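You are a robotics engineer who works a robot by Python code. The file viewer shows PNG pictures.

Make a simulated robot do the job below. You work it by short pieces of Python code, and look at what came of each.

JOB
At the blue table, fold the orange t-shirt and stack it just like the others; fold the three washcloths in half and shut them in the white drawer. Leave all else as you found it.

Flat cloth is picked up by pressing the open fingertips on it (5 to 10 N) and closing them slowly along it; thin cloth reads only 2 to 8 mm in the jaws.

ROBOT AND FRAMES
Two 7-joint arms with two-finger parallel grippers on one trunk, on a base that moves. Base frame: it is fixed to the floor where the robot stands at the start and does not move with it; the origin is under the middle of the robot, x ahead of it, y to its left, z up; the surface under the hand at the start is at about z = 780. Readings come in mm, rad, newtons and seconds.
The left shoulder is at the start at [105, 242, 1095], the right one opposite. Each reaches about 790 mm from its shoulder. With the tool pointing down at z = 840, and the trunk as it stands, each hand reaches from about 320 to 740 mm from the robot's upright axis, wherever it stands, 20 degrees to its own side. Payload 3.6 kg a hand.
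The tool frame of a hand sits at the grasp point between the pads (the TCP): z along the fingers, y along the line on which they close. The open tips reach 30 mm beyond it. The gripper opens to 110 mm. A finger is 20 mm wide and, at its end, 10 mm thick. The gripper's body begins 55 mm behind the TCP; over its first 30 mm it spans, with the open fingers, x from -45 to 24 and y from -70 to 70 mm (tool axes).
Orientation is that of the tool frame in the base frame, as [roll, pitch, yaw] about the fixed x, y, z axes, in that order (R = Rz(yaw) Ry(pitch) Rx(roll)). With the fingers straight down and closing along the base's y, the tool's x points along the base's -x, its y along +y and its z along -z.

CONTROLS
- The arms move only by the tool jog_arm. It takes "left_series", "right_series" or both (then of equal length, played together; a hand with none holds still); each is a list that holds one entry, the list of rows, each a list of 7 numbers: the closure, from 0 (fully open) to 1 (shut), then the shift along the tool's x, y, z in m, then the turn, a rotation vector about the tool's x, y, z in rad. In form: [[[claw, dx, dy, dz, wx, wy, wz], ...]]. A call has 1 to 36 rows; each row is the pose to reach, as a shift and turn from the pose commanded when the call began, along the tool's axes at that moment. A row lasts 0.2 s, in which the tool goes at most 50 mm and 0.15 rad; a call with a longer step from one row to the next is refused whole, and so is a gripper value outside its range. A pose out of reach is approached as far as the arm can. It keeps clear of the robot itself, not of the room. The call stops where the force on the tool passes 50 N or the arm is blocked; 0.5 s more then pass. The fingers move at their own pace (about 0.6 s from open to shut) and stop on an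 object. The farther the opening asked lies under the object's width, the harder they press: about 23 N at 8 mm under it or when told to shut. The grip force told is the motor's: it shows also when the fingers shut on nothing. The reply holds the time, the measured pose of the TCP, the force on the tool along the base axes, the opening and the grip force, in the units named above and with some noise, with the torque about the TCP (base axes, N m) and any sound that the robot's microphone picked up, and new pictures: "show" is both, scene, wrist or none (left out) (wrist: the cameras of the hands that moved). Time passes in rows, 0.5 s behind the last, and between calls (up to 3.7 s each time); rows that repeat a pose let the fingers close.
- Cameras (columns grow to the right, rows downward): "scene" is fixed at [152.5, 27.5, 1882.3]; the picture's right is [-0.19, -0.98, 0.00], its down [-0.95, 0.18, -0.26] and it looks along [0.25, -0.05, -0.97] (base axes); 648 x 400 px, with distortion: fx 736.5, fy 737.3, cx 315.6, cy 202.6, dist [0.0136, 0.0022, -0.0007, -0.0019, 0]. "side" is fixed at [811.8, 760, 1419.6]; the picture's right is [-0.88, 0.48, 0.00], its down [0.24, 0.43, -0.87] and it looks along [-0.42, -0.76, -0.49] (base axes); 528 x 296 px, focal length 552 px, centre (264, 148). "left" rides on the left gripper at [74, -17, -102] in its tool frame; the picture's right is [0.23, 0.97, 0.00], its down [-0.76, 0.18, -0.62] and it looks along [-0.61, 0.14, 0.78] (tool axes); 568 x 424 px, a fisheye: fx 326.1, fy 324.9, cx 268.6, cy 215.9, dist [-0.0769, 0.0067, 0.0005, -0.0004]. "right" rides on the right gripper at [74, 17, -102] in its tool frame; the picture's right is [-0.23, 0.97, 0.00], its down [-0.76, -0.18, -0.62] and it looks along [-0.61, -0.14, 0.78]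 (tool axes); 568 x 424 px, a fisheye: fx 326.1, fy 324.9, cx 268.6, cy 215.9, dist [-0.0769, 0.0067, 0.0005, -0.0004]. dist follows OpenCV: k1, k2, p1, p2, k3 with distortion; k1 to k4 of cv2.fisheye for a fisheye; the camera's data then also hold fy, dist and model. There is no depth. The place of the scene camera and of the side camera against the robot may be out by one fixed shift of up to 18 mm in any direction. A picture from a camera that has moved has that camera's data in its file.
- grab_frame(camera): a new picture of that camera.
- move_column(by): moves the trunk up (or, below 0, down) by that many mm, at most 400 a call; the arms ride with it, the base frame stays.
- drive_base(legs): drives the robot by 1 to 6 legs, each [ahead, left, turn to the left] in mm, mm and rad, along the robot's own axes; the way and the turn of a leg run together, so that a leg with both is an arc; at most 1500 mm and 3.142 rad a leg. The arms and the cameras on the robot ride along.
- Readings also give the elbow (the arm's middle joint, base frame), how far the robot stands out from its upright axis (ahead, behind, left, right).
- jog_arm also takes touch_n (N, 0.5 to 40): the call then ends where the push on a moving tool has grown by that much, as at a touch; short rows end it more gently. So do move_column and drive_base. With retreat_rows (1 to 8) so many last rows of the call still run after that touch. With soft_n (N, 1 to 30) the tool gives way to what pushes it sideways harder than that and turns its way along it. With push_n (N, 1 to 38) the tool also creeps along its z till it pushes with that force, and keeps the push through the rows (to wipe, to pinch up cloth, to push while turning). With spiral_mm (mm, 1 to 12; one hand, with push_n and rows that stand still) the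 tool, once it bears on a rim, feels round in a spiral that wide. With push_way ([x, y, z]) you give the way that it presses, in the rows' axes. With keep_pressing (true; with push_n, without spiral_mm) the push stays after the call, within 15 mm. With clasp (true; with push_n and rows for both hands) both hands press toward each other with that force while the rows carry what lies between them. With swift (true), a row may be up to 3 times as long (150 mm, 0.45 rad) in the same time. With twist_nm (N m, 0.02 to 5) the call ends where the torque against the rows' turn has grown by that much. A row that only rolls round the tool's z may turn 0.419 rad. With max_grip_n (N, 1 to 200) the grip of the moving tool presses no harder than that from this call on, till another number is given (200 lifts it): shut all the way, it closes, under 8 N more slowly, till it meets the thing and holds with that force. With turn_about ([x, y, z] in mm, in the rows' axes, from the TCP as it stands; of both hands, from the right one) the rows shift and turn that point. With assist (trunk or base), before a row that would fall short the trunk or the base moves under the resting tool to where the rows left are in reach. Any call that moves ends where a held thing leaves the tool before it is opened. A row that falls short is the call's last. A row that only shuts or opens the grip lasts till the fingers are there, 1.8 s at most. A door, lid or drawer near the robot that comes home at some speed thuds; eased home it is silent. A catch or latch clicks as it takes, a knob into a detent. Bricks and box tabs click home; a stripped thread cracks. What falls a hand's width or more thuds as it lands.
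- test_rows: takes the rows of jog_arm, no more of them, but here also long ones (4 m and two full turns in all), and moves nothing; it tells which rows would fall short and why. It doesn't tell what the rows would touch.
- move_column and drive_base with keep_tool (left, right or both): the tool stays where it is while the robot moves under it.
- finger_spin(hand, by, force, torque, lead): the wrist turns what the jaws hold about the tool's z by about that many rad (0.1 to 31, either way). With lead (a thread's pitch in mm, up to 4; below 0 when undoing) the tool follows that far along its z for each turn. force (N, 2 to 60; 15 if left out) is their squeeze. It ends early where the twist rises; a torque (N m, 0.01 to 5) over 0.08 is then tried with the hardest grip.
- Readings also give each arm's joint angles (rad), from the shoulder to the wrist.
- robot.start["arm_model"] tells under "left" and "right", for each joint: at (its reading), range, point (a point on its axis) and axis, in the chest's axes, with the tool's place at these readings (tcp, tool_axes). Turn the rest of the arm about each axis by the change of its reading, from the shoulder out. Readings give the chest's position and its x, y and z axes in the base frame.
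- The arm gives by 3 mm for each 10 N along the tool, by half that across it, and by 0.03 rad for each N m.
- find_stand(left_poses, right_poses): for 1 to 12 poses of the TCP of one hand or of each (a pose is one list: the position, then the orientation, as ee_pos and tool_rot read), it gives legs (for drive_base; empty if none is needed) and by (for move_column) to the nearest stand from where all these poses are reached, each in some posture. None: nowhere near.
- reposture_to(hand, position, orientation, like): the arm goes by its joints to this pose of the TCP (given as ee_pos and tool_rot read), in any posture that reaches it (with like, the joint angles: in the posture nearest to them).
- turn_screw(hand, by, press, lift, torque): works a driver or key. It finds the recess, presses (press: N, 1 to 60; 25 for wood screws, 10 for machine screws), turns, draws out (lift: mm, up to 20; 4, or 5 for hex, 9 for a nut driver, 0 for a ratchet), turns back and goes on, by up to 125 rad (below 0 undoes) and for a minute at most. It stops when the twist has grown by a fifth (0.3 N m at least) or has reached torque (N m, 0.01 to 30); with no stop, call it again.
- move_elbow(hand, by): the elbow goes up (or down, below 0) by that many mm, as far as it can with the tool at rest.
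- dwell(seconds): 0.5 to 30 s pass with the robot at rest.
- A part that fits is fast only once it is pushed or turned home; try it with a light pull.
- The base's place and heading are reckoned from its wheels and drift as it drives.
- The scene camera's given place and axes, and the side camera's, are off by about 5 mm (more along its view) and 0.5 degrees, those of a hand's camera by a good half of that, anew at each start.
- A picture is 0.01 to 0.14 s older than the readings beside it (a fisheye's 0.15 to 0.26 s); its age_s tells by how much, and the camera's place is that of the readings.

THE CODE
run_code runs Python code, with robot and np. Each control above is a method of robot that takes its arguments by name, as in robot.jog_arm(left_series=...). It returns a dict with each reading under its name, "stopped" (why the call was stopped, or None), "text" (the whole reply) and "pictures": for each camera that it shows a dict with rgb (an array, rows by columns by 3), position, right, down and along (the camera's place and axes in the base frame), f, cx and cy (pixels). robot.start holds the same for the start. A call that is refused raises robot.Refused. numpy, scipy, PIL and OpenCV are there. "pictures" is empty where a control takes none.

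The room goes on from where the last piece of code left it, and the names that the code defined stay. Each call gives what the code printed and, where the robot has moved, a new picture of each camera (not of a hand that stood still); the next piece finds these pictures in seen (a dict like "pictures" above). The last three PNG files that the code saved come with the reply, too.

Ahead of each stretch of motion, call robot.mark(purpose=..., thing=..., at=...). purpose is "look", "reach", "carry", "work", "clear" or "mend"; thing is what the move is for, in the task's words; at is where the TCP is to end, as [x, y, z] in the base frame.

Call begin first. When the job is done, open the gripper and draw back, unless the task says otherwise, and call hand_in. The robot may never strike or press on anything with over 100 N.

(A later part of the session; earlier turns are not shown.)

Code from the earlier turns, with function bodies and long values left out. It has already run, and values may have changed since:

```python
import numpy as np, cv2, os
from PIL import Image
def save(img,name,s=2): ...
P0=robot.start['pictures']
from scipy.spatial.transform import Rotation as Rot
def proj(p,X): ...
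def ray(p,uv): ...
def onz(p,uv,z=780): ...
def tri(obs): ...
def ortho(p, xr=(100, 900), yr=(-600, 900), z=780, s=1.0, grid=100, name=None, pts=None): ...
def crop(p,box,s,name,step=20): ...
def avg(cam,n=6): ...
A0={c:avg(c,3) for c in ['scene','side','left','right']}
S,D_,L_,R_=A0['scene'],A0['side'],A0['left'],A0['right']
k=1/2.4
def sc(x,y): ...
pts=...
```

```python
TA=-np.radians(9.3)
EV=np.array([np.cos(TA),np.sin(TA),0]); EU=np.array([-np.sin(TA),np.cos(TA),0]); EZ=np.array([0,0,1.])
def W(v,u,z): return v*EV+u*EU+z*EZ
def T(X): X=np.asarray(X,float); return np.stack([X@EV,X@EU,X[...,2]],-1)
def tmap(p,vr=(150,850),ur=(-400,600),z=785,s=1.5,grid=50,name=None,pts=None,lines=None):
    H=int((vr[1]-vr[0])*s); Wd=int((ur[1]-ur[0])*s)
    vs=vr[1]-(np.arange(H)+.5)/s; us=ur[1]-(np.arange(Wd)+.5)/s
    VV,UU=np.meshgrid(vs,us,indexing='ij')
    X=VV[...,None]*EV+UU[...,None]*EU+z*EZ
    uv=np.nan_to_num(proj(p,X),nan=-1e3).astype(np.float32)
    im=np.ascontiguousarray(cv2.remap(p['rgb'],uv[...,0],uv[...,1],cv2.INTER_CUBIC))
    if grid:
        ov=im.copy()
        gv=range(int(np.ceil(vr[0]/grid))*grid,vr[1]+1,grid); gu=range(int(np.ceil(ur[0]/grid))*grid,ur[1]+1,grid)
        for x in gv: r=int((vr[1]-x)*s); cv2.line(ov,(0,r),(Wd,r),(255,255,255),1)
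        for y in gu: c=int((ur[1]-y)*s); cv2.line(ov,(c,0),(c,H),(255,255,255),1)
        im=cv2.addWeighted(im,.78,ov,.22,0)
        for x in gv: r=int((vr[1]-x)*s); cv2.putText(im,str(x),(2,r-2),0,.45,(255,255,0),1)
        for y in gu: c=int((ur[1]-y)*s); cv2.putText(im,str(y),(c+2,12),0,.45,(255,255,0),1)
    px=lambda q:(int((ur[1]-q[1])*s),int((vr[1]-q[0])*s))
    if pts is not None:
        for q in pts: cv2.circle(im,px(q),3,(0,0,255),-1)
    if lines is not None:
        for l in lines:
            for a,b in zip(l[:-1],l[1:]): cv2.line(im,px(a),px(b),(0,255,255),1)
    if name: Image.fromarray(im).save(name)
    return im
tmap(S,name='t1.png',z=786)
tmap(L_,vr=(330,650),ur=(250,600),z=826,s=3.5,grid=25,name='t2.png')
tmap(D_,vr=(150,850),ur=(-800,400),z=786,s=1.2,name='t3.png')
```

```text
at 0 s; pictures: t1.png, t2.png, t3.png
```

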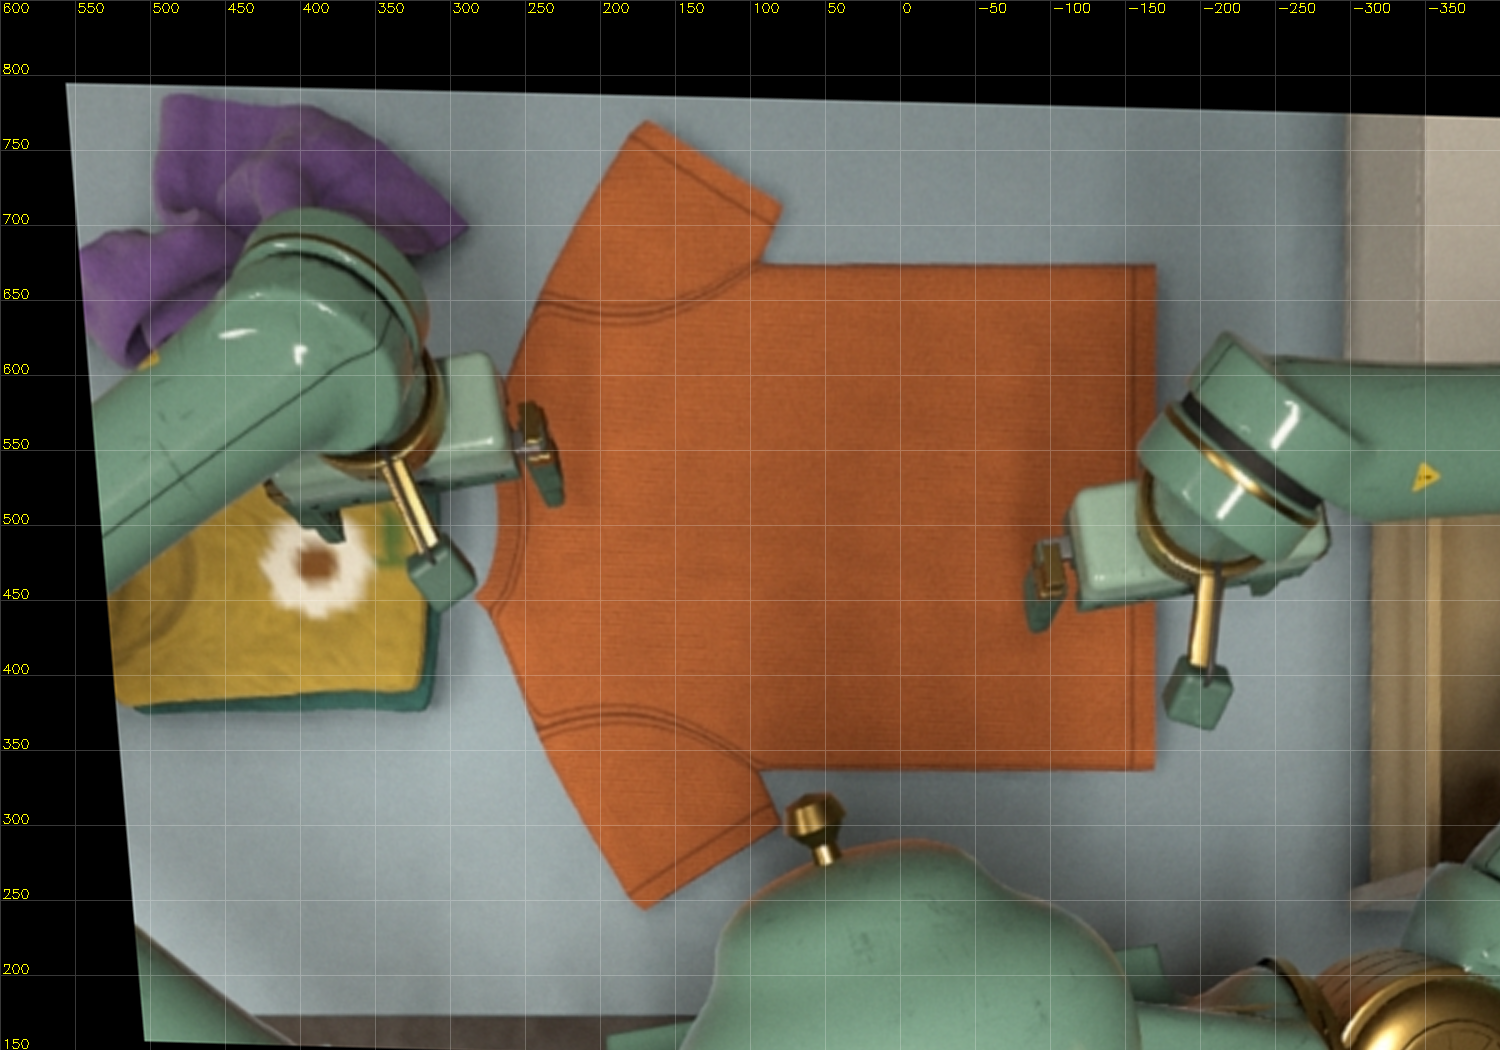

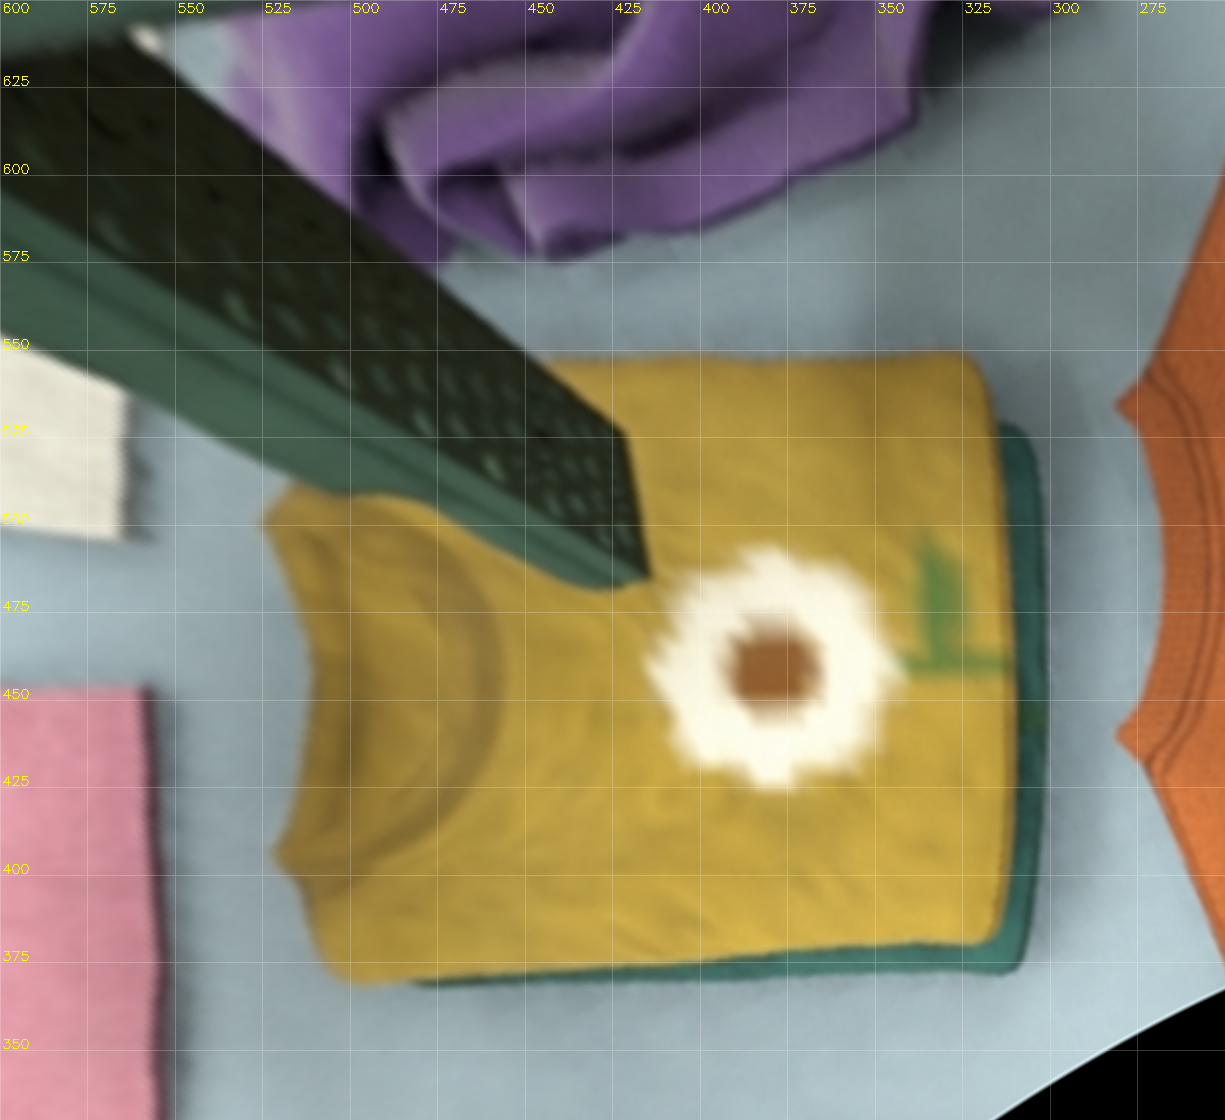

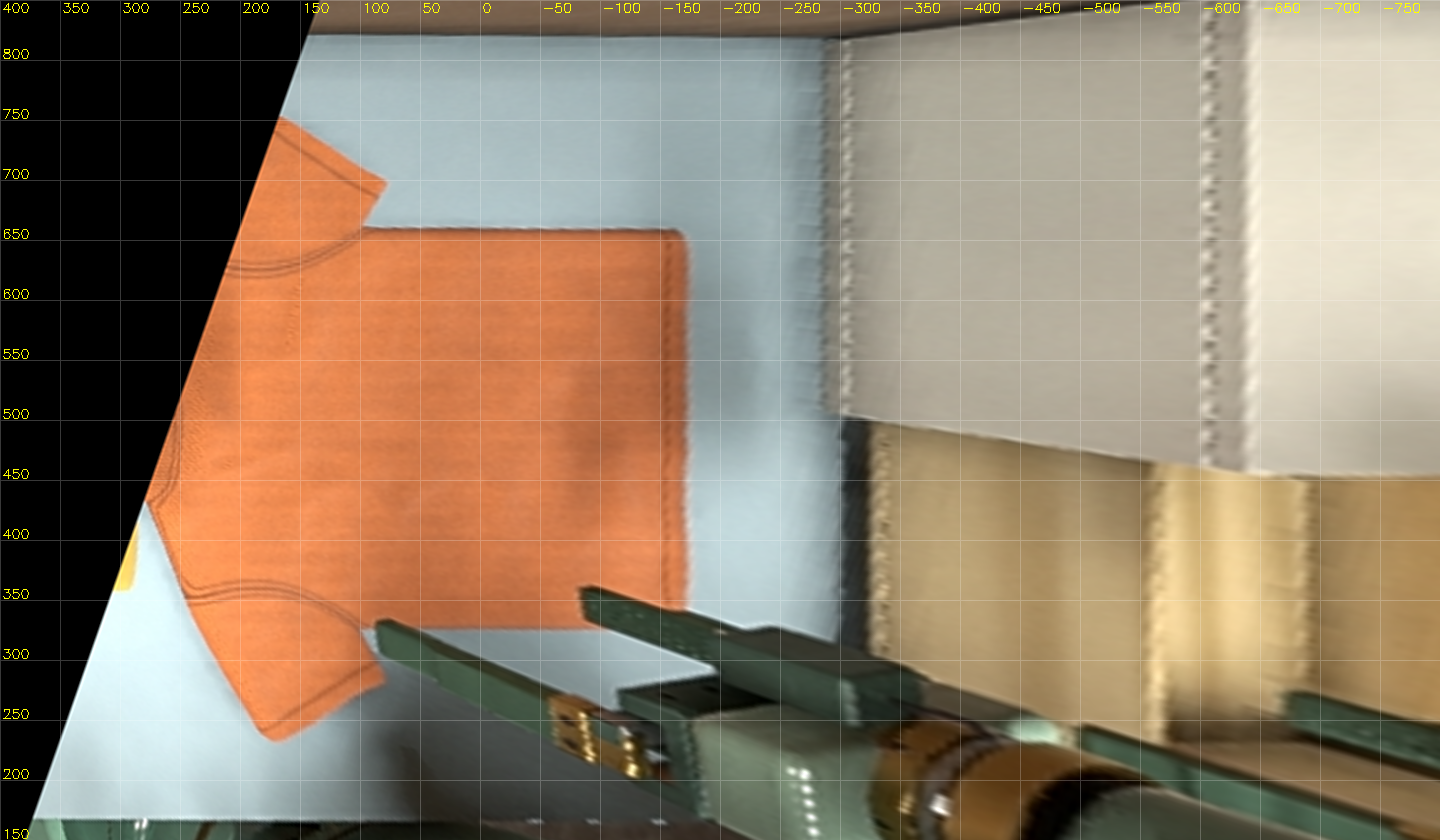

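```python
crop(R_,(490,60,568,290),6,'c1.png',10)
for n,o in {'yel_far':[(L_,(283,188)),(R_,(545,200))],'green_far':[(L_,(278,168)),(R_,(537,189))],'green_near':[(L_,(349.5,33.5)),(R_,(560,95))],
  'collar_far':[(L_,(250,164.5)),(R_,(522,191))],'collar_near':[(R_,(539,134)),(L_,(289.3,81.5))],'stem':[(L_,(310,114)),(R_,(556,153))]}.items():
    X,e=tri(o); print(n,T(X).round(1),e)

# ---------- state + motion helpers ----------
ST={'r':robot.start}
def RM(rpy): return Rot.from_euler('xyz',rpy).as_matrix()
CMD={h:[np.array(robot.start[h+'_ee_pos'],float),RM(robot.start[h+'_tool_rot']),0.0] for h in('left','right')}
def down(yaw_deg,tv=0,tu=0):
    """tool pointing down; yaw: direction of tool -x (away from its camera), from table +v toward +u; tv,tu: finger tips lean toward +v,+u (deg)"""
    R0=Rot.from_euler('z',TA+np.radians(yaw_deg)).as_matrix()@np.diag([-1.,1,-1])
    return Rot.from_rotvec(-np.radians(tv)*EU+np.radians(tu)*EV).as_matrix()@R0
def row(h,p,R,c,base=None):
    p0,R0=(base or CMD[h])[:2]
    return [float(c)]+list(map(float,R0.T@(np.asarray(p)-p0)/1000))+list(map(float,Rot.from_matrix(R0.T@R).as_rotvec()))
def test(**kw):
    a={h+'_series':[[row(h,p,R,0) for p,R in v]] for h,v in kw.items()}
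    return robot.test_rows(**a)['text']
print(down(0,20,0)[:,2],down(0,0,20)[:,2])
for yl,yr in [(-90,90),(0,0),(90,-90)]:
    print(yl,yr,'NEAR',test(left=[(W(295,135,870),down(yl)),(W(295,135,815),down(yl))],right=[(W(360,-150,870),down(yr)),(W(360,-150,815),down(yr))]))
    print(yl,yr,'FAR',test(left=[(W(715,135,870),down(yl)),(W(715,135,815),down(yl))],right=[(W(650,-150,870),down(yr)),(W(650,-150,815),down(yr))]))
```

```text
yel_far [554.3 325.5 818.8] [array([-1.2,  2.2]), array([ 0.2, -1.6])]
green_far [545.7 315.8 797.8] [array([-1.6,  2.9]), array([ 0.3, -2.2])]
green_near [376.1 316.4 796.7] [array([-2.1,  2.4]), array([ 0.6, -1.9])]
collar_far [558.3 287.4 786.6] [array([-1. ,  1.9]), array([ 0.2, -1.5])]
collar_near [450.8 286.9 788.4] [array([ 0.4, -2. ]), array([-1.8,  2.6])]
stem [466.6 314.3 816.6] [array([-1.7,  2.6]), array([ 0.3, -1.9])]
[ 0.33752453 -0.05527176 -0.93969262] [ 0.05527176  0.33752453 -0.93969262]
-90 90 NEAR right hand would fall short: row 1, 2 (row 1: joint 3, 4, 7 at its end (1 is at the shoulder); short by 38.0 mm and 0.367 rad; another posture of the arm reaches the last pose; with assist the robot looks for a place from which the rows are in reach)
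-90 90 FAR left hand would fall short: row 1, 2 (row 1: the arm is stretched; short by 66.0 mm and 0.349 rad; the last pose is in reach with the trunk moved by -150.0 mm; with assist the robot looks for a place from which the rows are in reach)
right hand would fall short: row 1, 2 (row 1: joint 7 at its end (1 is at the shoulder); short by 187.0 mm and 0.908 rad; another posture of the arm reaches the last pose; with assist the robot looks for a place from which the rows are in reach)
0 0 NEAR left hand would fall short: row 1 (row 1: the arm would meet the robot's body; short by 3.0 mm and 0.0 rad; another posture of the arm reaches the last pose; with assist the robot looks for a place from which the rows are in reach)
right hand would fall short: row 1, 2 (row 1: joint 4 at its end (1 is at the shoulder); short by 41.0 mm and 0.052 rad; another posture of the arm reaches the last pose; with assist the robot looks for a place from which the rows are in reach)
0 0 FAR left hand would fall short: row 1, 2 (row 1: the arm is stretched; short by 67.0 mm and 0.035 rad; the last pose is in reach with the trunk moved by -150.0 mm; with assist the robot looks for a place from which the rows are in reach)
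90 -90 NEAR left hand would fall short: row 2 (row 2: joint 3, 7 at its end (1 is at the shoulder); short by 41.0 mm and 0.0 rad; another posture of the arm reaches the last pose; with assist the robot looks for a place from which the rows are in reach)
right hand would fall short: row 1, 2 (row 1: joint 4 at its end (1 is at the shoulder); short by 39.0 mm and 0.419 rad; another posture of the arm reaches the last pose; with assist the robot looks for a place from which the rows are in reach)
90 -90 FAR left hand would fall short: row 1, 2 (row 1: the arm is stretched; short by 66.0 mm and 0.279 rad; the last pose is in reach with the trunk moved by -150.0 mm; with assist the robot looks for a place from which the rows are in reach)
at 0 s; pictures: scene, side, c1.png
```

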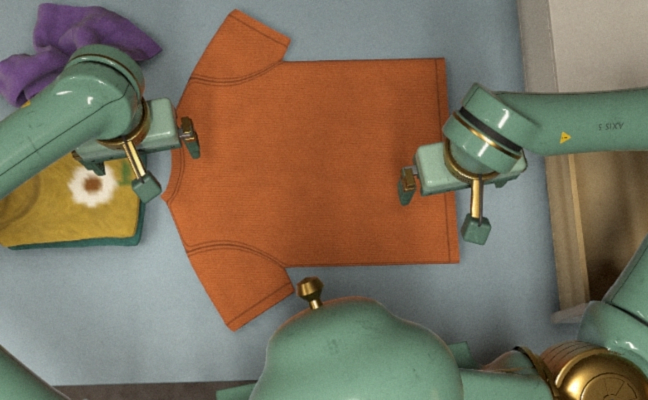

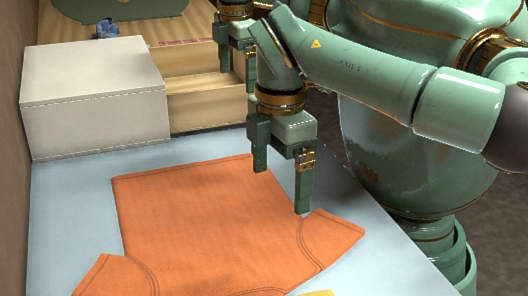

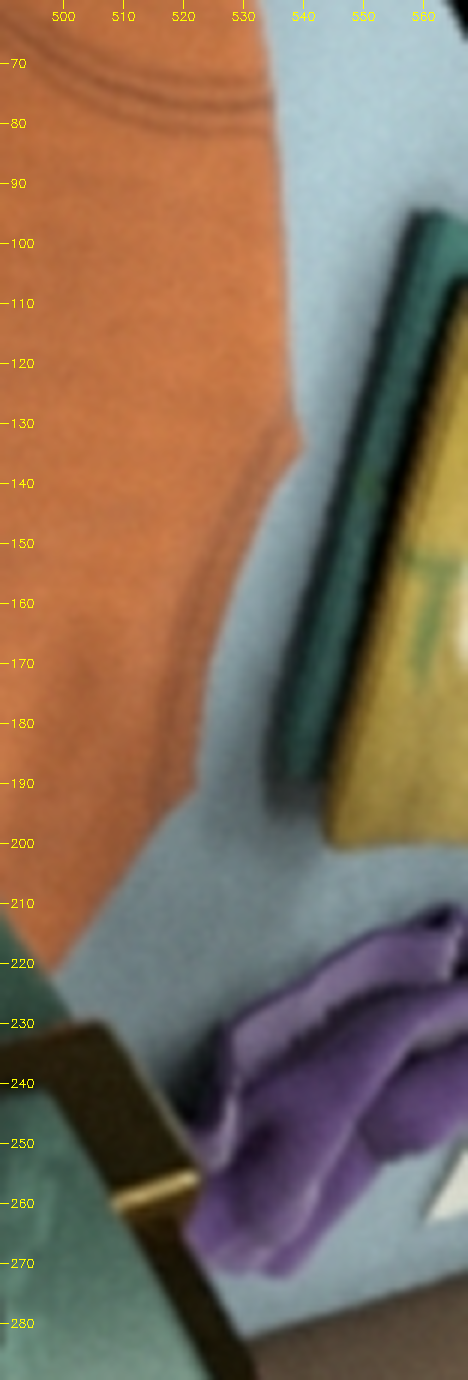

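```python
AM=robot.start['arm_model']
def fk(h,q):
    m=AM[h]; R=np.eye(3); t=np.zeros(3); P=[];A=[]
    for i in range(7):
        a=np.array(m['axis'][i]); a=a/np.linalg.norm(a); p=np.array(m['point'][i])
        P.append(R@p+t); A.append(R@a)
        Ri=Rot.from_rotvec(a*(q[i]-m['at'][i])).as_matrix()
        t=R@(p-Ri@p)+t; R=R@Ri
    return R@np.array(m['tcp'])+t, R@np.array(m['tool_axes']).T, np.array(P),np.array(A)
def chest(r=None):
    r=r or ST['r']; return np.array(r['chest position'],float),np.array(r['chest axes'],float).T
def chest_at(v,u,yaw_deg,bow,lift=0):
    Rz=Rot.from_euler('z',TA+np.radians(yaw_deg)).as_matrix(); Rc=Rz@Rot.from_euler('y',bow).as_matrix()
    return W(v,u,749+lift)+Rc@np.array([0,0,360.6]),Rc
def ik(h,p,R,ch,q0,it=60):
    c,Rc=ch; pt=Rc.T@(p-c); Rt=Rc.T@R; q=np.array(q0,float); lo,hi=np.array(AM[h]['range']).T
    for _ in range(it):
        x,Rx,P,A=fk(h,q); e=np.r_[(pt-x)/300,Rot.from_matrix(Rt@Rx.T).as_rotvec()]
        J=np.r_[np.cross(A,x-P).T/300,A.T]
        w=np.ones(7)
        for _2 in range(3):
            Jw=J*w; dq=w*(Jw.T@np.linalg.solve(Jw@Jw.T+2e-3*np.eye(6),e))
            bad=((q+dq>hi-.03)&(dq>0))|((q+dq<lo+.03)&(dq<0))
            if not (bad&(w>0)).any(): break
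            w[bad]=0
        q=np.clip(q+dq*min(1,.3/max(1e-9,abs(dq).max())),lo+.02,hi-.02)
        if np.linalg.norm(e)<1e-3: break
    return q,np.linalg.norm(e[:3])*300,np.linalg.norm(e[3:])
c,Rc=chest()
for h in('left','right'):
    x,Rx,P,A=fk(h,robot.start[h+'_joint angles']); print(h,(c+Rc@x).round(1),robot.start[h+'_ee_pos'])
    for q4 in (0.035,.3,.6,2.5):
        q=np.array(AM[h]['at']); q[3]=q4; x,Rx,P,A=fk(h,q); print(q4,np.linalg.norm(P[5]-P[1]).round(),end='; ')
    print()
im=cv2.resize(D_['rgb'],None,fx=2.6,fy=2.6,interpolation=cv2.INTER_CUBIC)
piv=c-Rc[:,2]*360.6
for s_ in (0,100,200,300):
    for rad,col in((100,(255,0,0)),(130,(0,0,255))):
        th=np.linspace(0,2*np.pi,60); X=piv+Rc[:,2]*s_+rad*(np.cos(th)[:,None]*Rc[:,0]+np.sin(th)[:,None]*Rc[:,1])
        cv2.polylines(im,[((proj(D_,X)+.5)*2.6).astype(np.int32)],False,col,1)
Image.fromarray(im).save('c1.png')
def pose(p,R): return list(map(float,p))+list(map(float,Rot.from_matrix(R).as_euler('xyz')))
for nm,l,r in [('near',(297,148),(365,-150)),('far',(713,148),(645,-150))]:
    print(nm,robot.find_stand(left_poses=[pose(W(*l,813),down(-90))],right_poses=[pose(W(*r,813),down(-90))])['text'])
```

```text
left [ 484.   190.  1006.5] [484.2, 189.6, 1006.2]
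0.035 601.0; 0.3 602.0; 0.6 591.0; 2.5 246.0; 
right [ 372.1 -179.4 1013.2] [372.7, -179.7, 1013.1]
0.035 601.0; 0.3 602.0; 0.6 590.0; 2.5 246.0; 
near legs: []
by: 0.0
far legs: [[75.0, -75.0, 0.0], [0.0, 0.0, -0.262]]
by: 100.0
at 0 s; pictures: scene, side, c1.png
```

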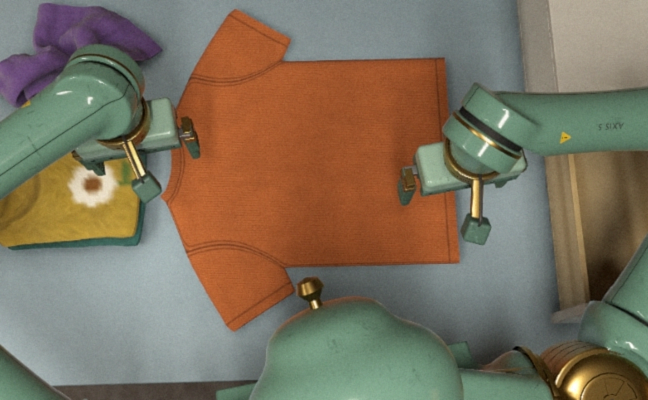

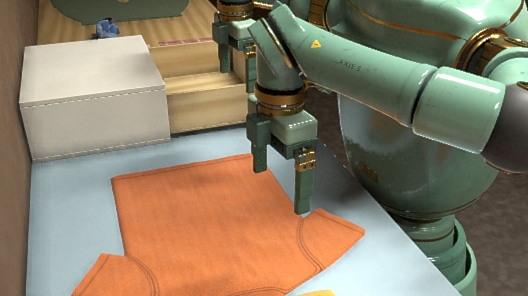

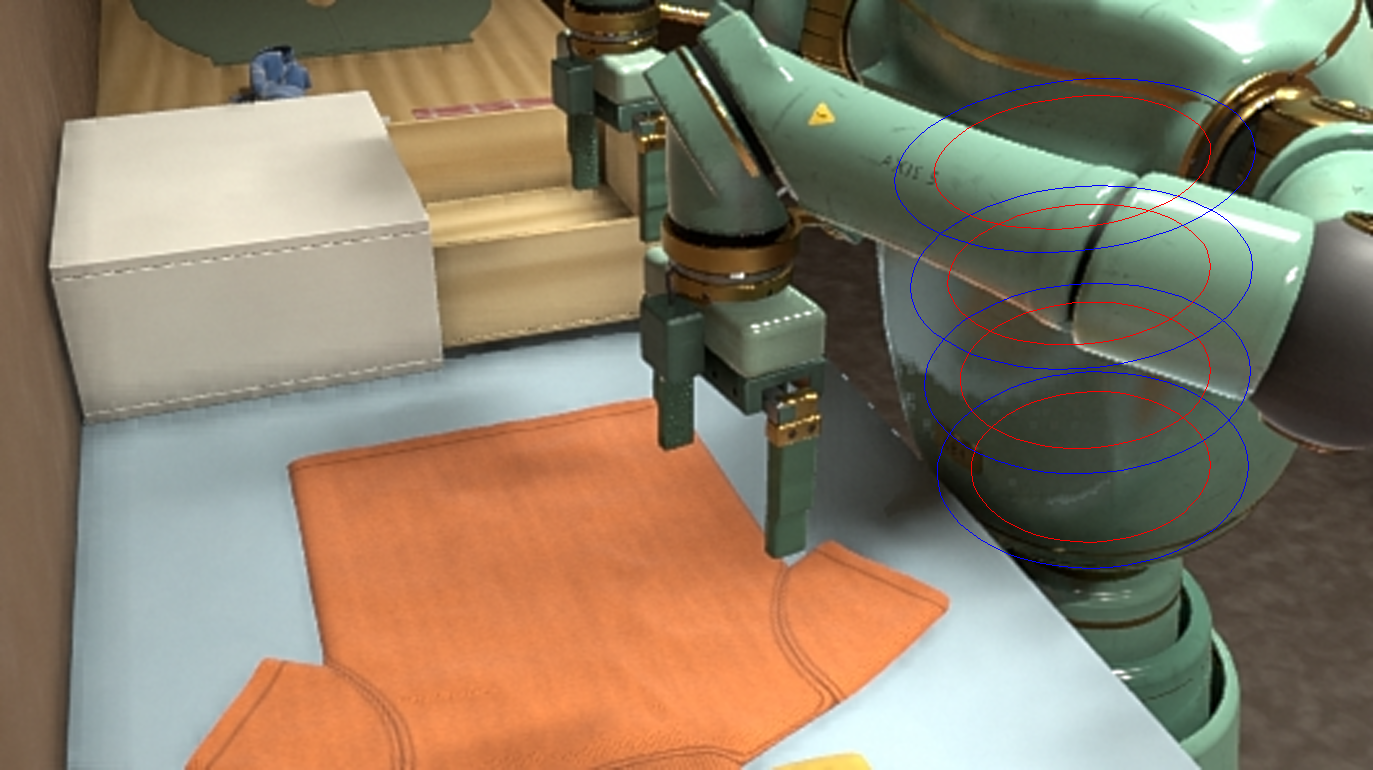

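```python
import re
for v in (640,660,680,700,740,780,820,860):
    print(v,test(left=[(W(v,148,813),down(-30))]))
for z in (900,1000,1100):
    for x in (700,760,820):
        print(z,x,test(left=[(np.array([x,242,z]),down(-30))])[30:200])
print(test(right=[(W(365,-150,870),down(-90)),(W(365,-150,813),down(-90))]))
print(test(left=[(W(297,148,870),down(-90)),(W(297,148,813),down(-90))]))
```

```text
640 every row is in reach
660 left hand would fall short: row 1 (row 1: the arm is stretched; short by 11.0 mm and 0.017 rad; the last pose is in reach with the trunk moved by -150.0 mm; with assist the robot looks for a place from which the rows are in reach)
680 left hand would fall short: row 1 (row 1: the arm is stretched; short by 33.0 mm and 0.07 rad; the last pose is in reach with the trunk moved by -200.0 mm; with assist the robot looks for a place from which the rows are in reach)
700 left hand would fall short: row 1 (row 1: the arm is stretched; short by 55.0 mm and 0.122 rad; the last pose is in reach with the trunk moved by -100.0 mm; with assist the robot looks for a place from which the rows are in reach)
740 left hand would fall short: row 1 (row 1: the arm is stretched; short by 99.0 mm and 0.192 rad; no clear posture reaches the last pose from here; it does with the base 100.0 mm ahead and 0.0 to the left and the trunk moved by -150.0; with assist the robot looks for a place from which the rows are in reach)
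780 left hand would fall short: row 1 (row 1: the arm is stretched; short by 140.0 mm and 0.244 rad; no clear posture reaches the last pose from here; it does with the base 200.0 mm ahead and 0.0 to the left; with assist the robot looks for a place from which the rows are in reach)
820 left hand would fall short: row 1 (row 1: the arm is stretched; short by 181.0 mm and 0.279 rad; no clear posture reaches the last pose from here; it does with the base 200.0 mm ahead and 0.0 to the left and the trunk moved by -150.0; with assist the robot looks for a place from which the rows are in reach)
860 left hand would fall short: row 1 (row 1: the arm is stretched; short by 221.0 mm and 0.332 rad; no clear posture reaches the last pose from here; it does with the base 200.0 mm ahead and 0.0 to the left and the trunk moved by -150.0; with assist the robot looks for a place from which the rows are in reach)
900 700 
900 760 w 1 (row 1: the arm is stretched; short by 57.0 mm and 0.14 rad; the last pose is in reach with the trunk moved by -200.0 mm; with assist the robot looks for a place from
900 820 w 1 (row 1: the arm is stretched; short by 119.0 mm and 0.227 rad; no clear posture reaches the last pose from here; it does with the base 200.0 mm ahead and 0.0 to the l
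1000 700 
1000 760 w 1 (row 1: the arm is stretched; short by 60.0 mm and 0.157 rad; no clear posture reaches the last pose from here; it does with the base 100.0 mm ahead and 0.0 to the le
1000 820 w 1 (row 1: the arm is stretched; short by 121.0 mm and 0.244 rad; no clear posture reaches the last pose from here; it does with the base 200.0 mm ahead and 0.0 to the l
1100 700 w 1 (row 1: the arm is stretched; short by 23.0 mm and 0.07 rad; no clear posture reaches the last pose from here; it does with the base 100.0 mm ahead and 0.0 to the lef
1100 760 w 1 (row 1: the arm is stretched; short by 82.0 mm and 0.192 rad; no clear posture reaches the last pose from here; it does with the base 200.0 mm ahead and 0.0 to the le
1100 820 w 1 (row 1: the arm is stretched; short by 140.0 mm and 0.279 rad; no clear posture reaches the last pose from here; it does with the base 200.0 mm ahead and 0.0 to the l
right hand would fall short: row 1 (row 1: joint 4 at its end (1 is at the shoulder); short by 22.0 mm and 0.244 rad; another posture of the arm reaches the last pose; with assist the robot looks for a place from which the rows are in reach)
every row is in reach
at 0 s; pictures: scene, side
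```

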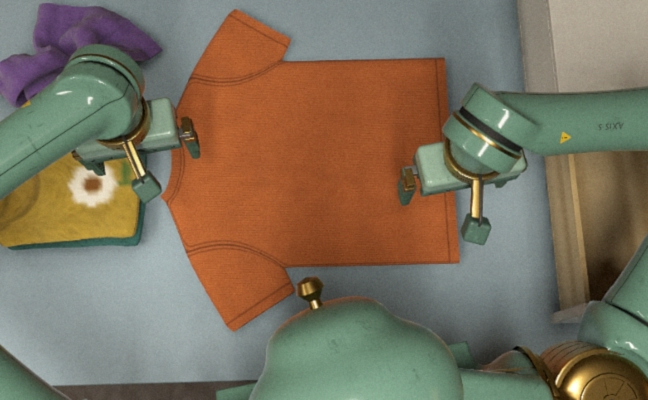

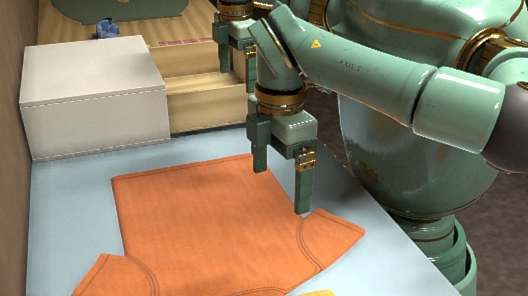

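```python
from scipy.interpolate import PchipInterpolator
from scipy.spatial.transform import Slerp
HANDS=('left','right')
def upd(r):
    ST['r']=r
    for h in HANDS:
        if h+'_ee_pos' in r: CMD[h][0]=np.array(r[h+'_ee_pos'],float); CMD[h][1]=RM(r[h+'_tool_rot'])
    return r
def K(v,u,z,yaw,tv=0,tu=0,g=None):
    """key: finger-TIP point in table frame, orientation, gap(mm)"""
    R=down(yaw,tv,tu); return (W(v,u,z),R,None if g is None else 1-g/110)
def tip(h): return T(CMD[h][0]+30*CMD[h][1][:,2])
def plan(keys,vmax=42,wmax=.125,start=None,nmin=2,ease=True,hold=0):
    hs=list(keys); n=len(keys[hs[0]]); D={}
    for h in hs:
        s=(start or CMD)[h]; P=[s[0]+30*s[1][:,2]]; Rs=[s[1]]; C=[s[2]]
        for p,R,c in keys[h]: P.append(p); Rs.append(R); C.append(C[-1] if c is None else c)
        D[h]=(np.array(P),Rot.from_matrix(Rs),np.array(C))
    cost=np.zeros(n)+.3
    for h in hs:
        P,Rs,C=D[h]; Pt=P-30*Rs.as_matrix()[:,:,2]
        cost=np.maximum(cost,np.linalg.norm(np.diff(Pt,axis=0),axis=1)/vmax)
        cost=np.maximum(cost,(Rs[:-1].inv()*Rs[1:]).magnitude()/wmax)
    t=np.r_[0,np.cumsum(cost)]; N=max(nmin,int(np.ceil(t[-1]+(1 if ease else 0))))
    while True:
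        w=np.ones(N)
        if ease and N>=4: w[0]=w[-1]=.45; 
        if ease and N>=8: w[1]=w[-2]=.85
        s=np.minimum(np.cumsum(w)/w.sum()*t[-1],t[-1]); out={}; ok=True
        for h in hs:
            P,Rs,C=D[h]; Rr=Slerp(t,Rs)(s); Rm=Rr.as_matrix()
            Pp=(PchipInterpolator(t,P)(s) if n>1 else P[0]+(P[1]-P[0])*(s/t[-1])[:,None])-30*Rm[:,:,2]; Cc=np.interp(s,t,C)
            s0=(start or CMD)[h]
            if np.linalg.norm(np.diff(np.r_[[s0[0]],Pp],axis=0),axis=1).max()>49: ok=False
            allR=Rot.from_matrix(np.r_[[s0[1]],Rm])
            if (allR[:-1].inv()*allR[1:]).magnitude().max()>.147: ok=False
            out[h]=[(Pp[i],Rm[i],float(np.clip(Cc[i],0,1))) for i in range(N)]
            out[h]+= [out[h][-1]]*hold
        if ok: return out
        N+=1
def join(*ps): return {h:sum([p[h] for p in ps],[]) for h in ps[0]}
def endof(p): return {h:list(p[h][-1]) for h in p}
def series(p): return {h+'_series':[[row(h,*x) for x in p[h]]] for h in p}
def check(p):
    n=len(next(iter(p.values()))); st=max(1,int(np.ceil(n/36)))
    q={h:p[h][::-1][::st][::-1] for h in p}
    return f'{n} rows: '+robot.test_rows(**series(q))['text']
def brief(r):
    s=f"t={r['time']} stopped={r['stopped']}"
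    for h in HANDS:
        s+=f"\n {h}: tip={tip(h).round(1)} gap={r[h+'_finger_gap']} grip={r[h+'_gripper_force']} F={r[h+'_contact_force']} q={np.round(r[h+'_joint angles'],2)}"
    extra=[l for l in r['text'].split('\n') if not re.match(r'(left_|right_|time|trunk|robot x|stands|chest)',l)]
    print(s,'\n',' | '.join(extra))
def run(p,quiet=False,**kw):
    n=len(next(iter(p.values()))); assert n<=36,n
    r=upd(robot.jog_arm(**series(p),**kw))
    for h in p: CMD[h][2]=p[h][-1][2]
    if not quiet: brief(r)
    return r
def mark(purpose,thing,k):
    at=k[0]-30*k[1][:,2] if isinstance(k,tuple) else np.asarray(k)
    robot.mark(purpose=purpose,thing=thing,at=[round(float(x),1) for x in at])
def arc(a,b,za,zb,n=6,hs=.8,y=(-90,-90),tv=(0,0),tu=(0,0)):
    a=np.array(a,float); b=np.array(b,float); rad=np.linalg.norm(b-a)/2; ks=[]
    for i in range(1,n+1):
        th=np.pi*i/n; f=(1-np.cos(th))/2; q=a+(b-a)*f; e=i/n
        ks.append(K(q[0],q[1],za+(zb-za)*f+hs*rad*np.sin(th),y[0]+(y[1]-y[0])*e,tv[0]+(tv[1]-tv[0])*e,tu[0]+(tu[1]-tu[0])*e))
    return ks
p1=plan({'left':[K(330,190,880,-45,g=50),K(287,149,812,-70,g=36)],'right':[K(385,-135,880,-55,g=50),K(362,-146,812,-90,g=36)]})
print(check(p1))
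p2=plan({'left':[K(301,154,786,-70)]+arc((301,154),(530,155),786,802,y=(-70,-105),tv=(0,-35)),'right':[K(377,-146,786,-90)]+arc((377,-146),(454,-146),786,800,tv=(0,-35))},start=endof(p1))
print(check(join(p1,p2)))
```

```text
15 rows: every row is in reach
25 rows: left hand would fall short: row 25 (row 25: the arm is stretched; short by 9.0 mm and 0.017 rad; the last pose is in reach with the trunk moved by -100.0 mm; with assist the robot looks for a place from which the rows are in reach)
at 0 s; pictures: scene, side
```

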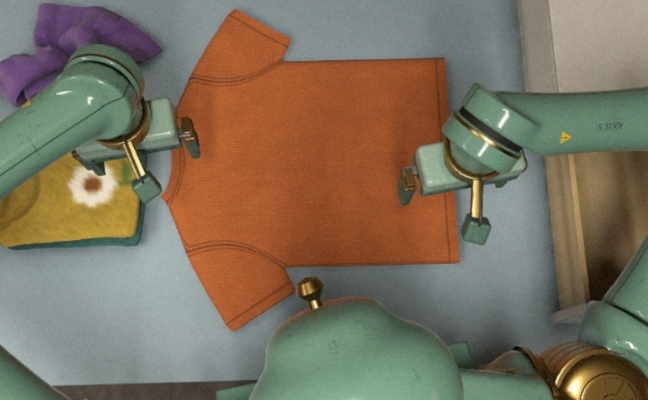

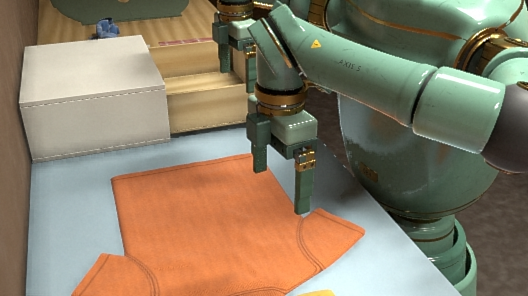

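```python
mark('reach','orange t-shirt (near sleeve and hem corner)',K(287,149,812,-70))
r=run(p1)
```

```text
t=3.6 stopped=None
 left: tip=[287.  148.7 812.6] gap=37.0 grip=0.1 F=[0.0, 0.3, 0.3] q=[ 1.48  0.56 -1.54  2.47  2.   -2.1   1.22]
 right: tip=[ 363.7 -145.2  811.1] gap=37.0 grip=0.1 F=[0.2, 0.1, 0.1] q=[ 1.3   0.98 -1.31  2.51 -2.59  2.1  -0.64] 
 left joints allow a turn about the tool's z of: [4.363, -1.222] | right joints allow a turn about the tool's z of: [0.0, 0.0]
at 4 s; pictures: scene, right, left, side
```

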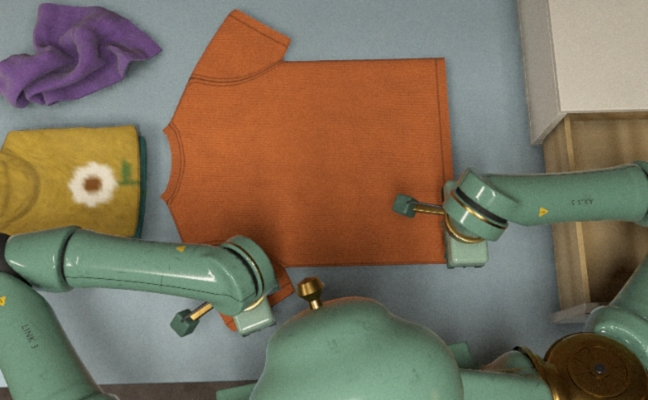

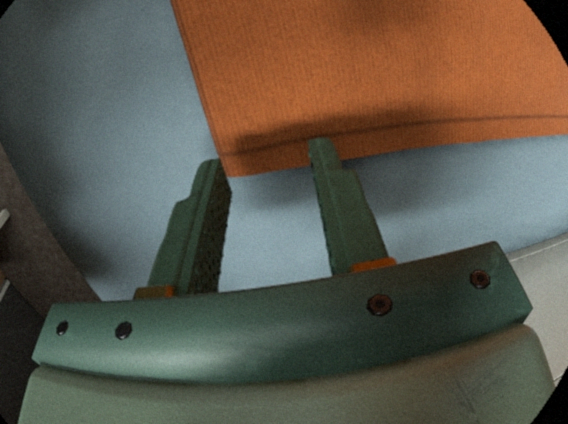

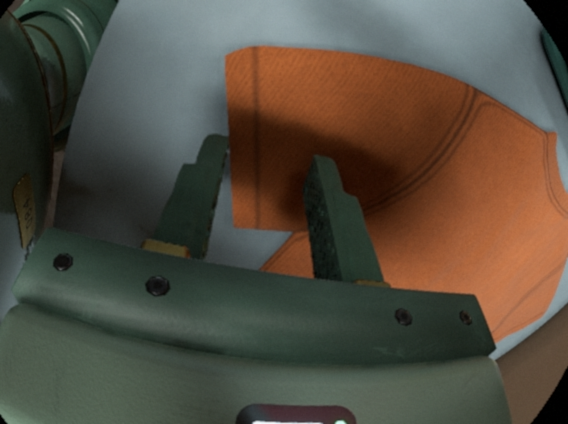

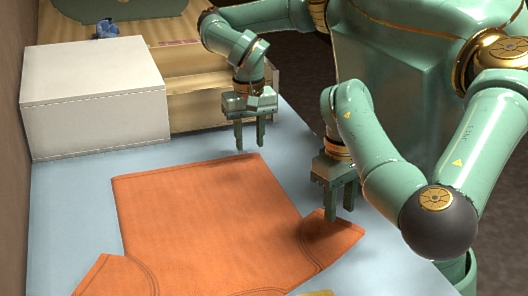

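```python
def foot(h,g=None,at=None):
    g=g if g is not None else ST['r'][h+'_finger_gap']; p,R=CMD[h][:2]; L=[]
    for s in(1,-1):
        q=np.array([[10,s*g/2,30],[10,s*(g/2+10),30],[-10,s*(g/2+10),30],[-10,s*g/2,30],[10,s*g/2,30]])
        L.append(p+q@R.T)
    return L
def handmap(h,p=None,z=785,w=90,s=4,name=None):
    p=p or seen[h]; t=tip(h)
    return tmap(p,vr=(int(t[0]-w),int(t[0]+w)),ur=(int(t[1]-w),int(t[1]+w)),z=z,s=s,grid=20,lines=[T(l)[:,:2] for l in foot(h)],name=name)
def fingers_overlay(h,p=None,s=2):
    p=p or seen[h]; im=cv2.resize(p['rgb'],None,fx=s,fy=s,interpolation=cv2.INTER_CUBIC)
    for l in foot(h): cv2.polylines(im,[((proj(p,l)+.5)*s).astype(np.int32)],False,(0,255,255),1)
    return im
H1={k:dict(v) for k,v in seen.items()}
Image.fromarray(np.hstack([handmap('left'),handmap('right')])).save('c1.png')
Image.fromarray(np.hstack([fingers_overlay('left',s=3)[300:800,450:1200],fingers_overlay('right',s=3)[300:800,450:1200]])).save('c2.png')
tmap(seen['scene'],vr=(330,800),ur=(200,560),z=815,s=2.5,name='c3.png')
print(T(tri([(H1['right'],(229,175.5)),(R_,(219.3,18.5))])[0]),tri([(H1['right'],(229,175.5)),(R_,(219.3,18.5))])[1])
print(T(tri([(H1['left'],(556,133)),(L_,(289.3,81.5))])[0]))
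```

```text
[ 332.67630142 -162.98562145  778.52412125] [array([-4.5, -1.8]), array([-1.5,  2.2])]
[445.62903677 288.38331731 793.83828651]
at 4 s; pictures: c1.png, c2.png, c3.png
```

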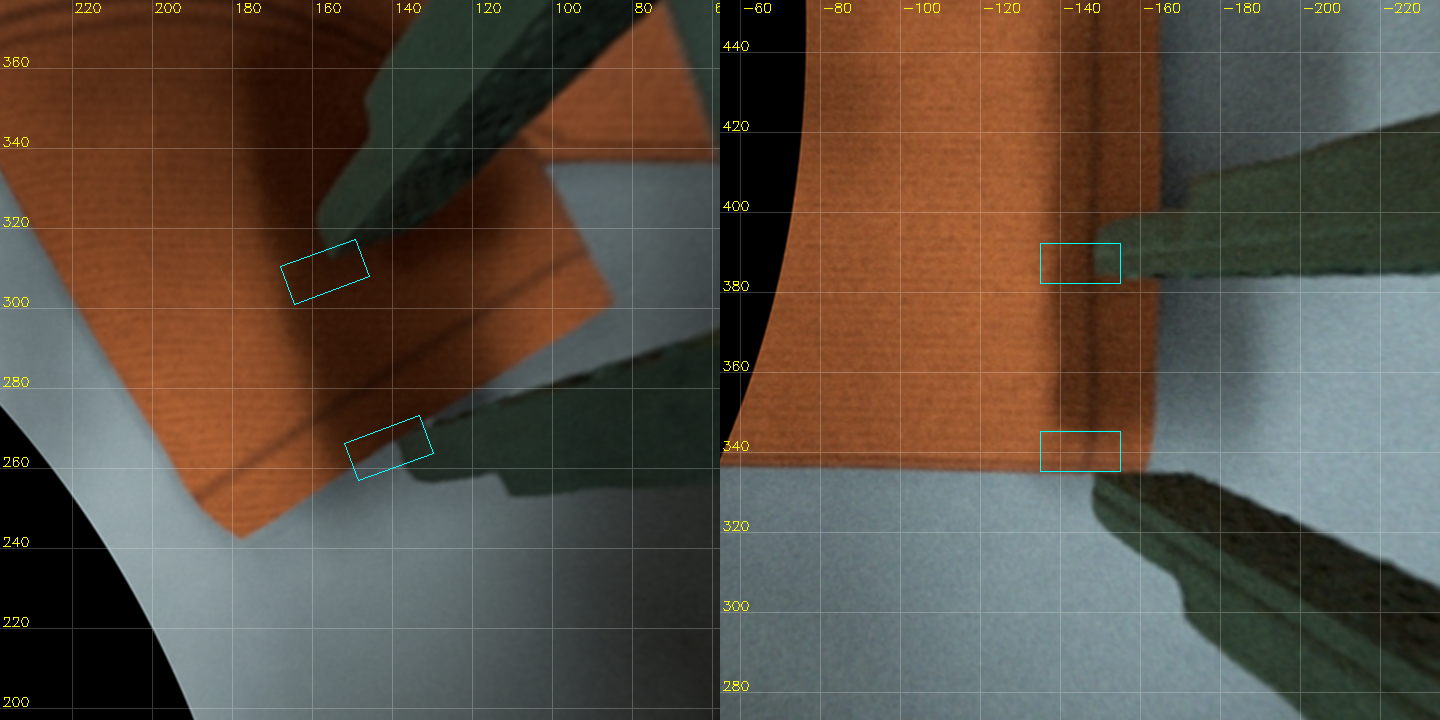

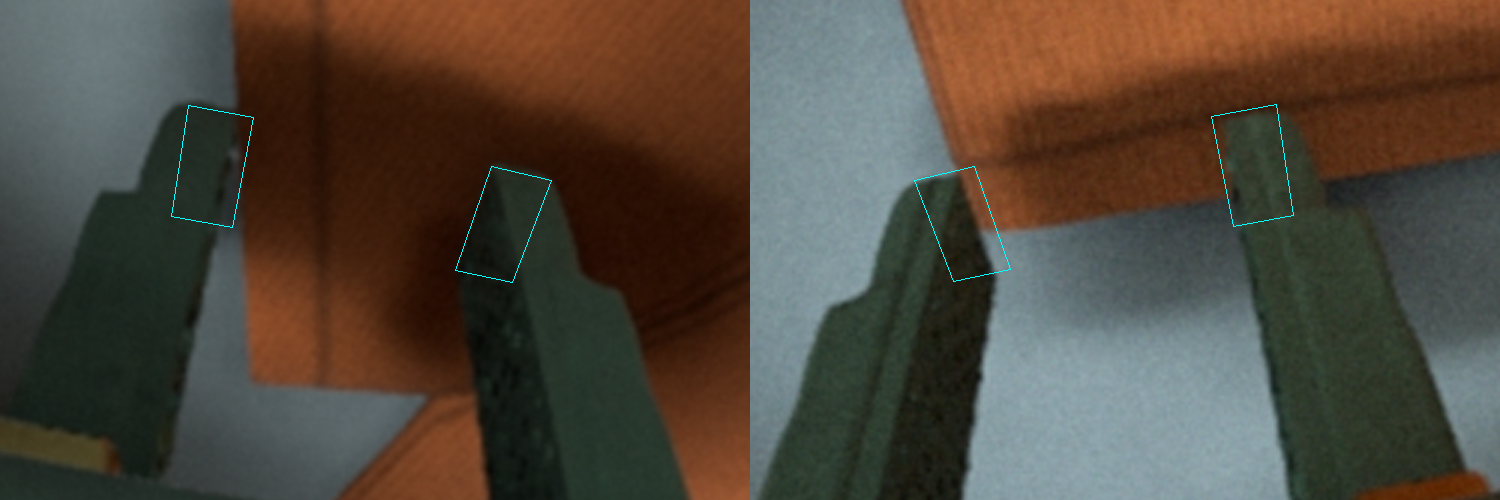

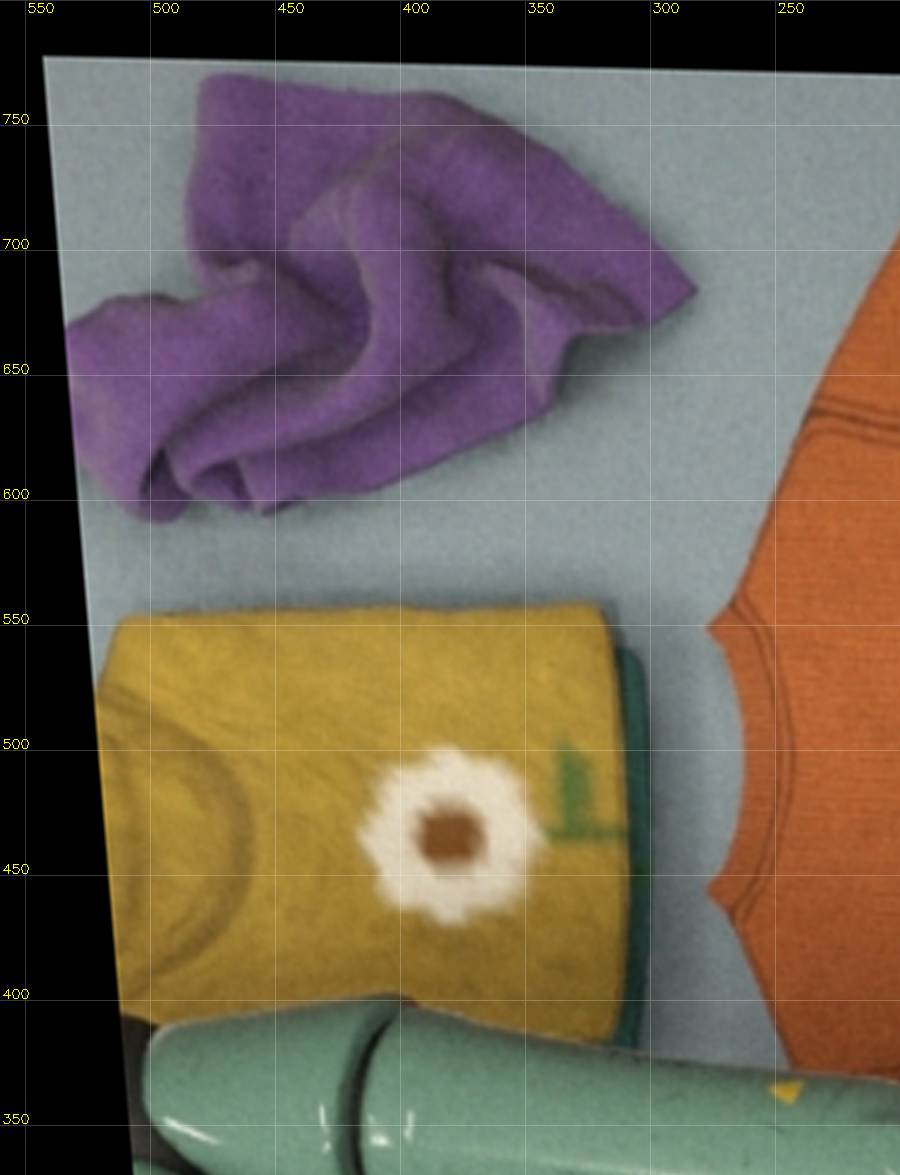

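```python
p=plan({'left':[K(291,153,802,-70)],'right':[K(364,-143,801,-90)]},nmin=2,hold=7)
mark('reach','orange t-shirt (near sleeve and hem corner)',K(291,153,783,-70))
r=run(p,push_n=7)
```

```text
t=6.2 stopped=None
 left: tip=[290.8 153.  784. ] gap=36.0 grip=0.1 F=[-0.4, 0.0, 4.6] q=[ 1.39  0.58 -1.56  2.43  1.88 -2.09  1.15]
 right: tip=[ 364.3 -143.1  783.1] gap=37.0 grip=0.0 F=[0.1, -0.1, 0.2] q=[ 1.24  0.97 -1.36  2.47 -2.66  2.03 -0.63] 
 left joints allow a turn about the tool's z of: [4.538, -1.92] | right joints allow a turn about the tool's z of: [3.84, -2.967]
at 6 s; pictures: scene, right, left, side
```

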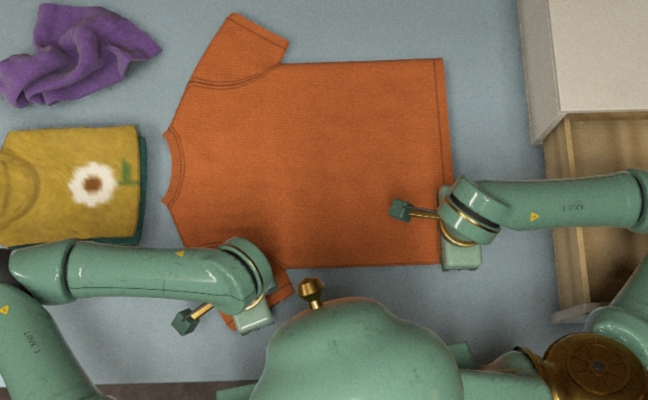

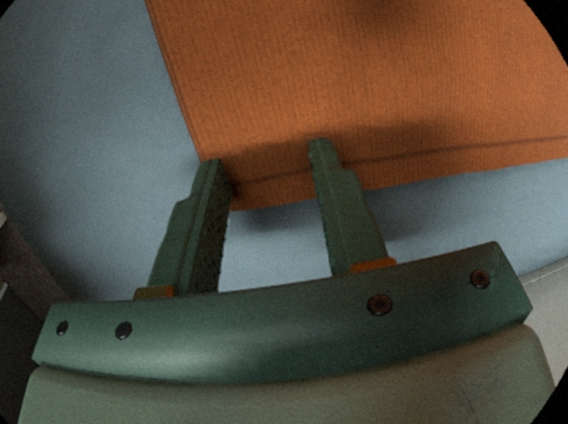

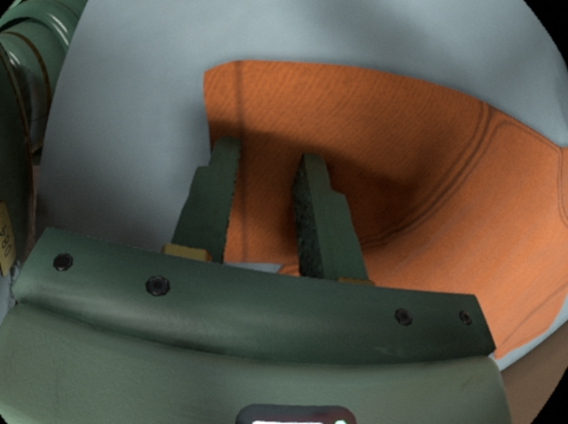

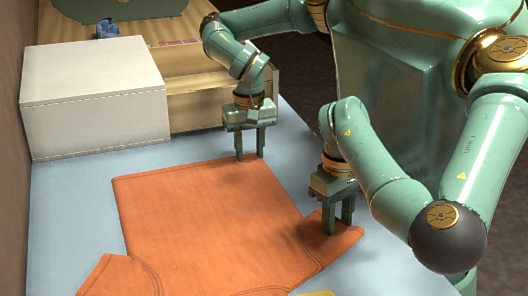

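```python
def pinch_plan(dirs,g0,pre=3,step=5,post=2,gend=5):
    """dirs: hand -> table-frame (v,u) way that the jaws' middle moves per mm of half closing"""
    out={}
    gs=list(np.arange(g0-step,gend,-step))
    for h,d in dirs.items():
        p,R,c=CMD[h]; dd=d[0]*EV+d[1]*EU
        L=[(p,R,c)]*pre+[(p+dd*(g0-g)/2,R,1-g/110) for g in gs]
        L+=[(p+dd*(g0-gend)/2,R,1.0)]*(1+post); out[h]=L
    return out
mark('work','orange t-shirt (pinch near side)',K(305,158,783,-70))
r=run(pinch_plan({'left':(.94,.342),'right':(1,0)},36,pre=4),push_n=7)
```

```text
t=13.8 stopped=None
 left: tip=[304.1 157.9 784.1] gap=3.4 grip=23.4 F=[-2.2, 0.2, 7.9] q=[ 1.38  0.6  -1.53  2.39  1.88 -2.07  1.07]
 right: tip=[ 379.  -143.   779.1] gap=7.2 grip=3.2 F=[-0.3, 0.2, 5.6] q=[ 1.24  0.97 -1.35  2.42 -2.64  2.   -0.66] 
 left joints allow a turn about the tool's z of: [4.363, -1.92] | right joints allow a turn about the tool's z of: [3.84, -2.967]
at 14 s; pictures: scene, right, left, side
```

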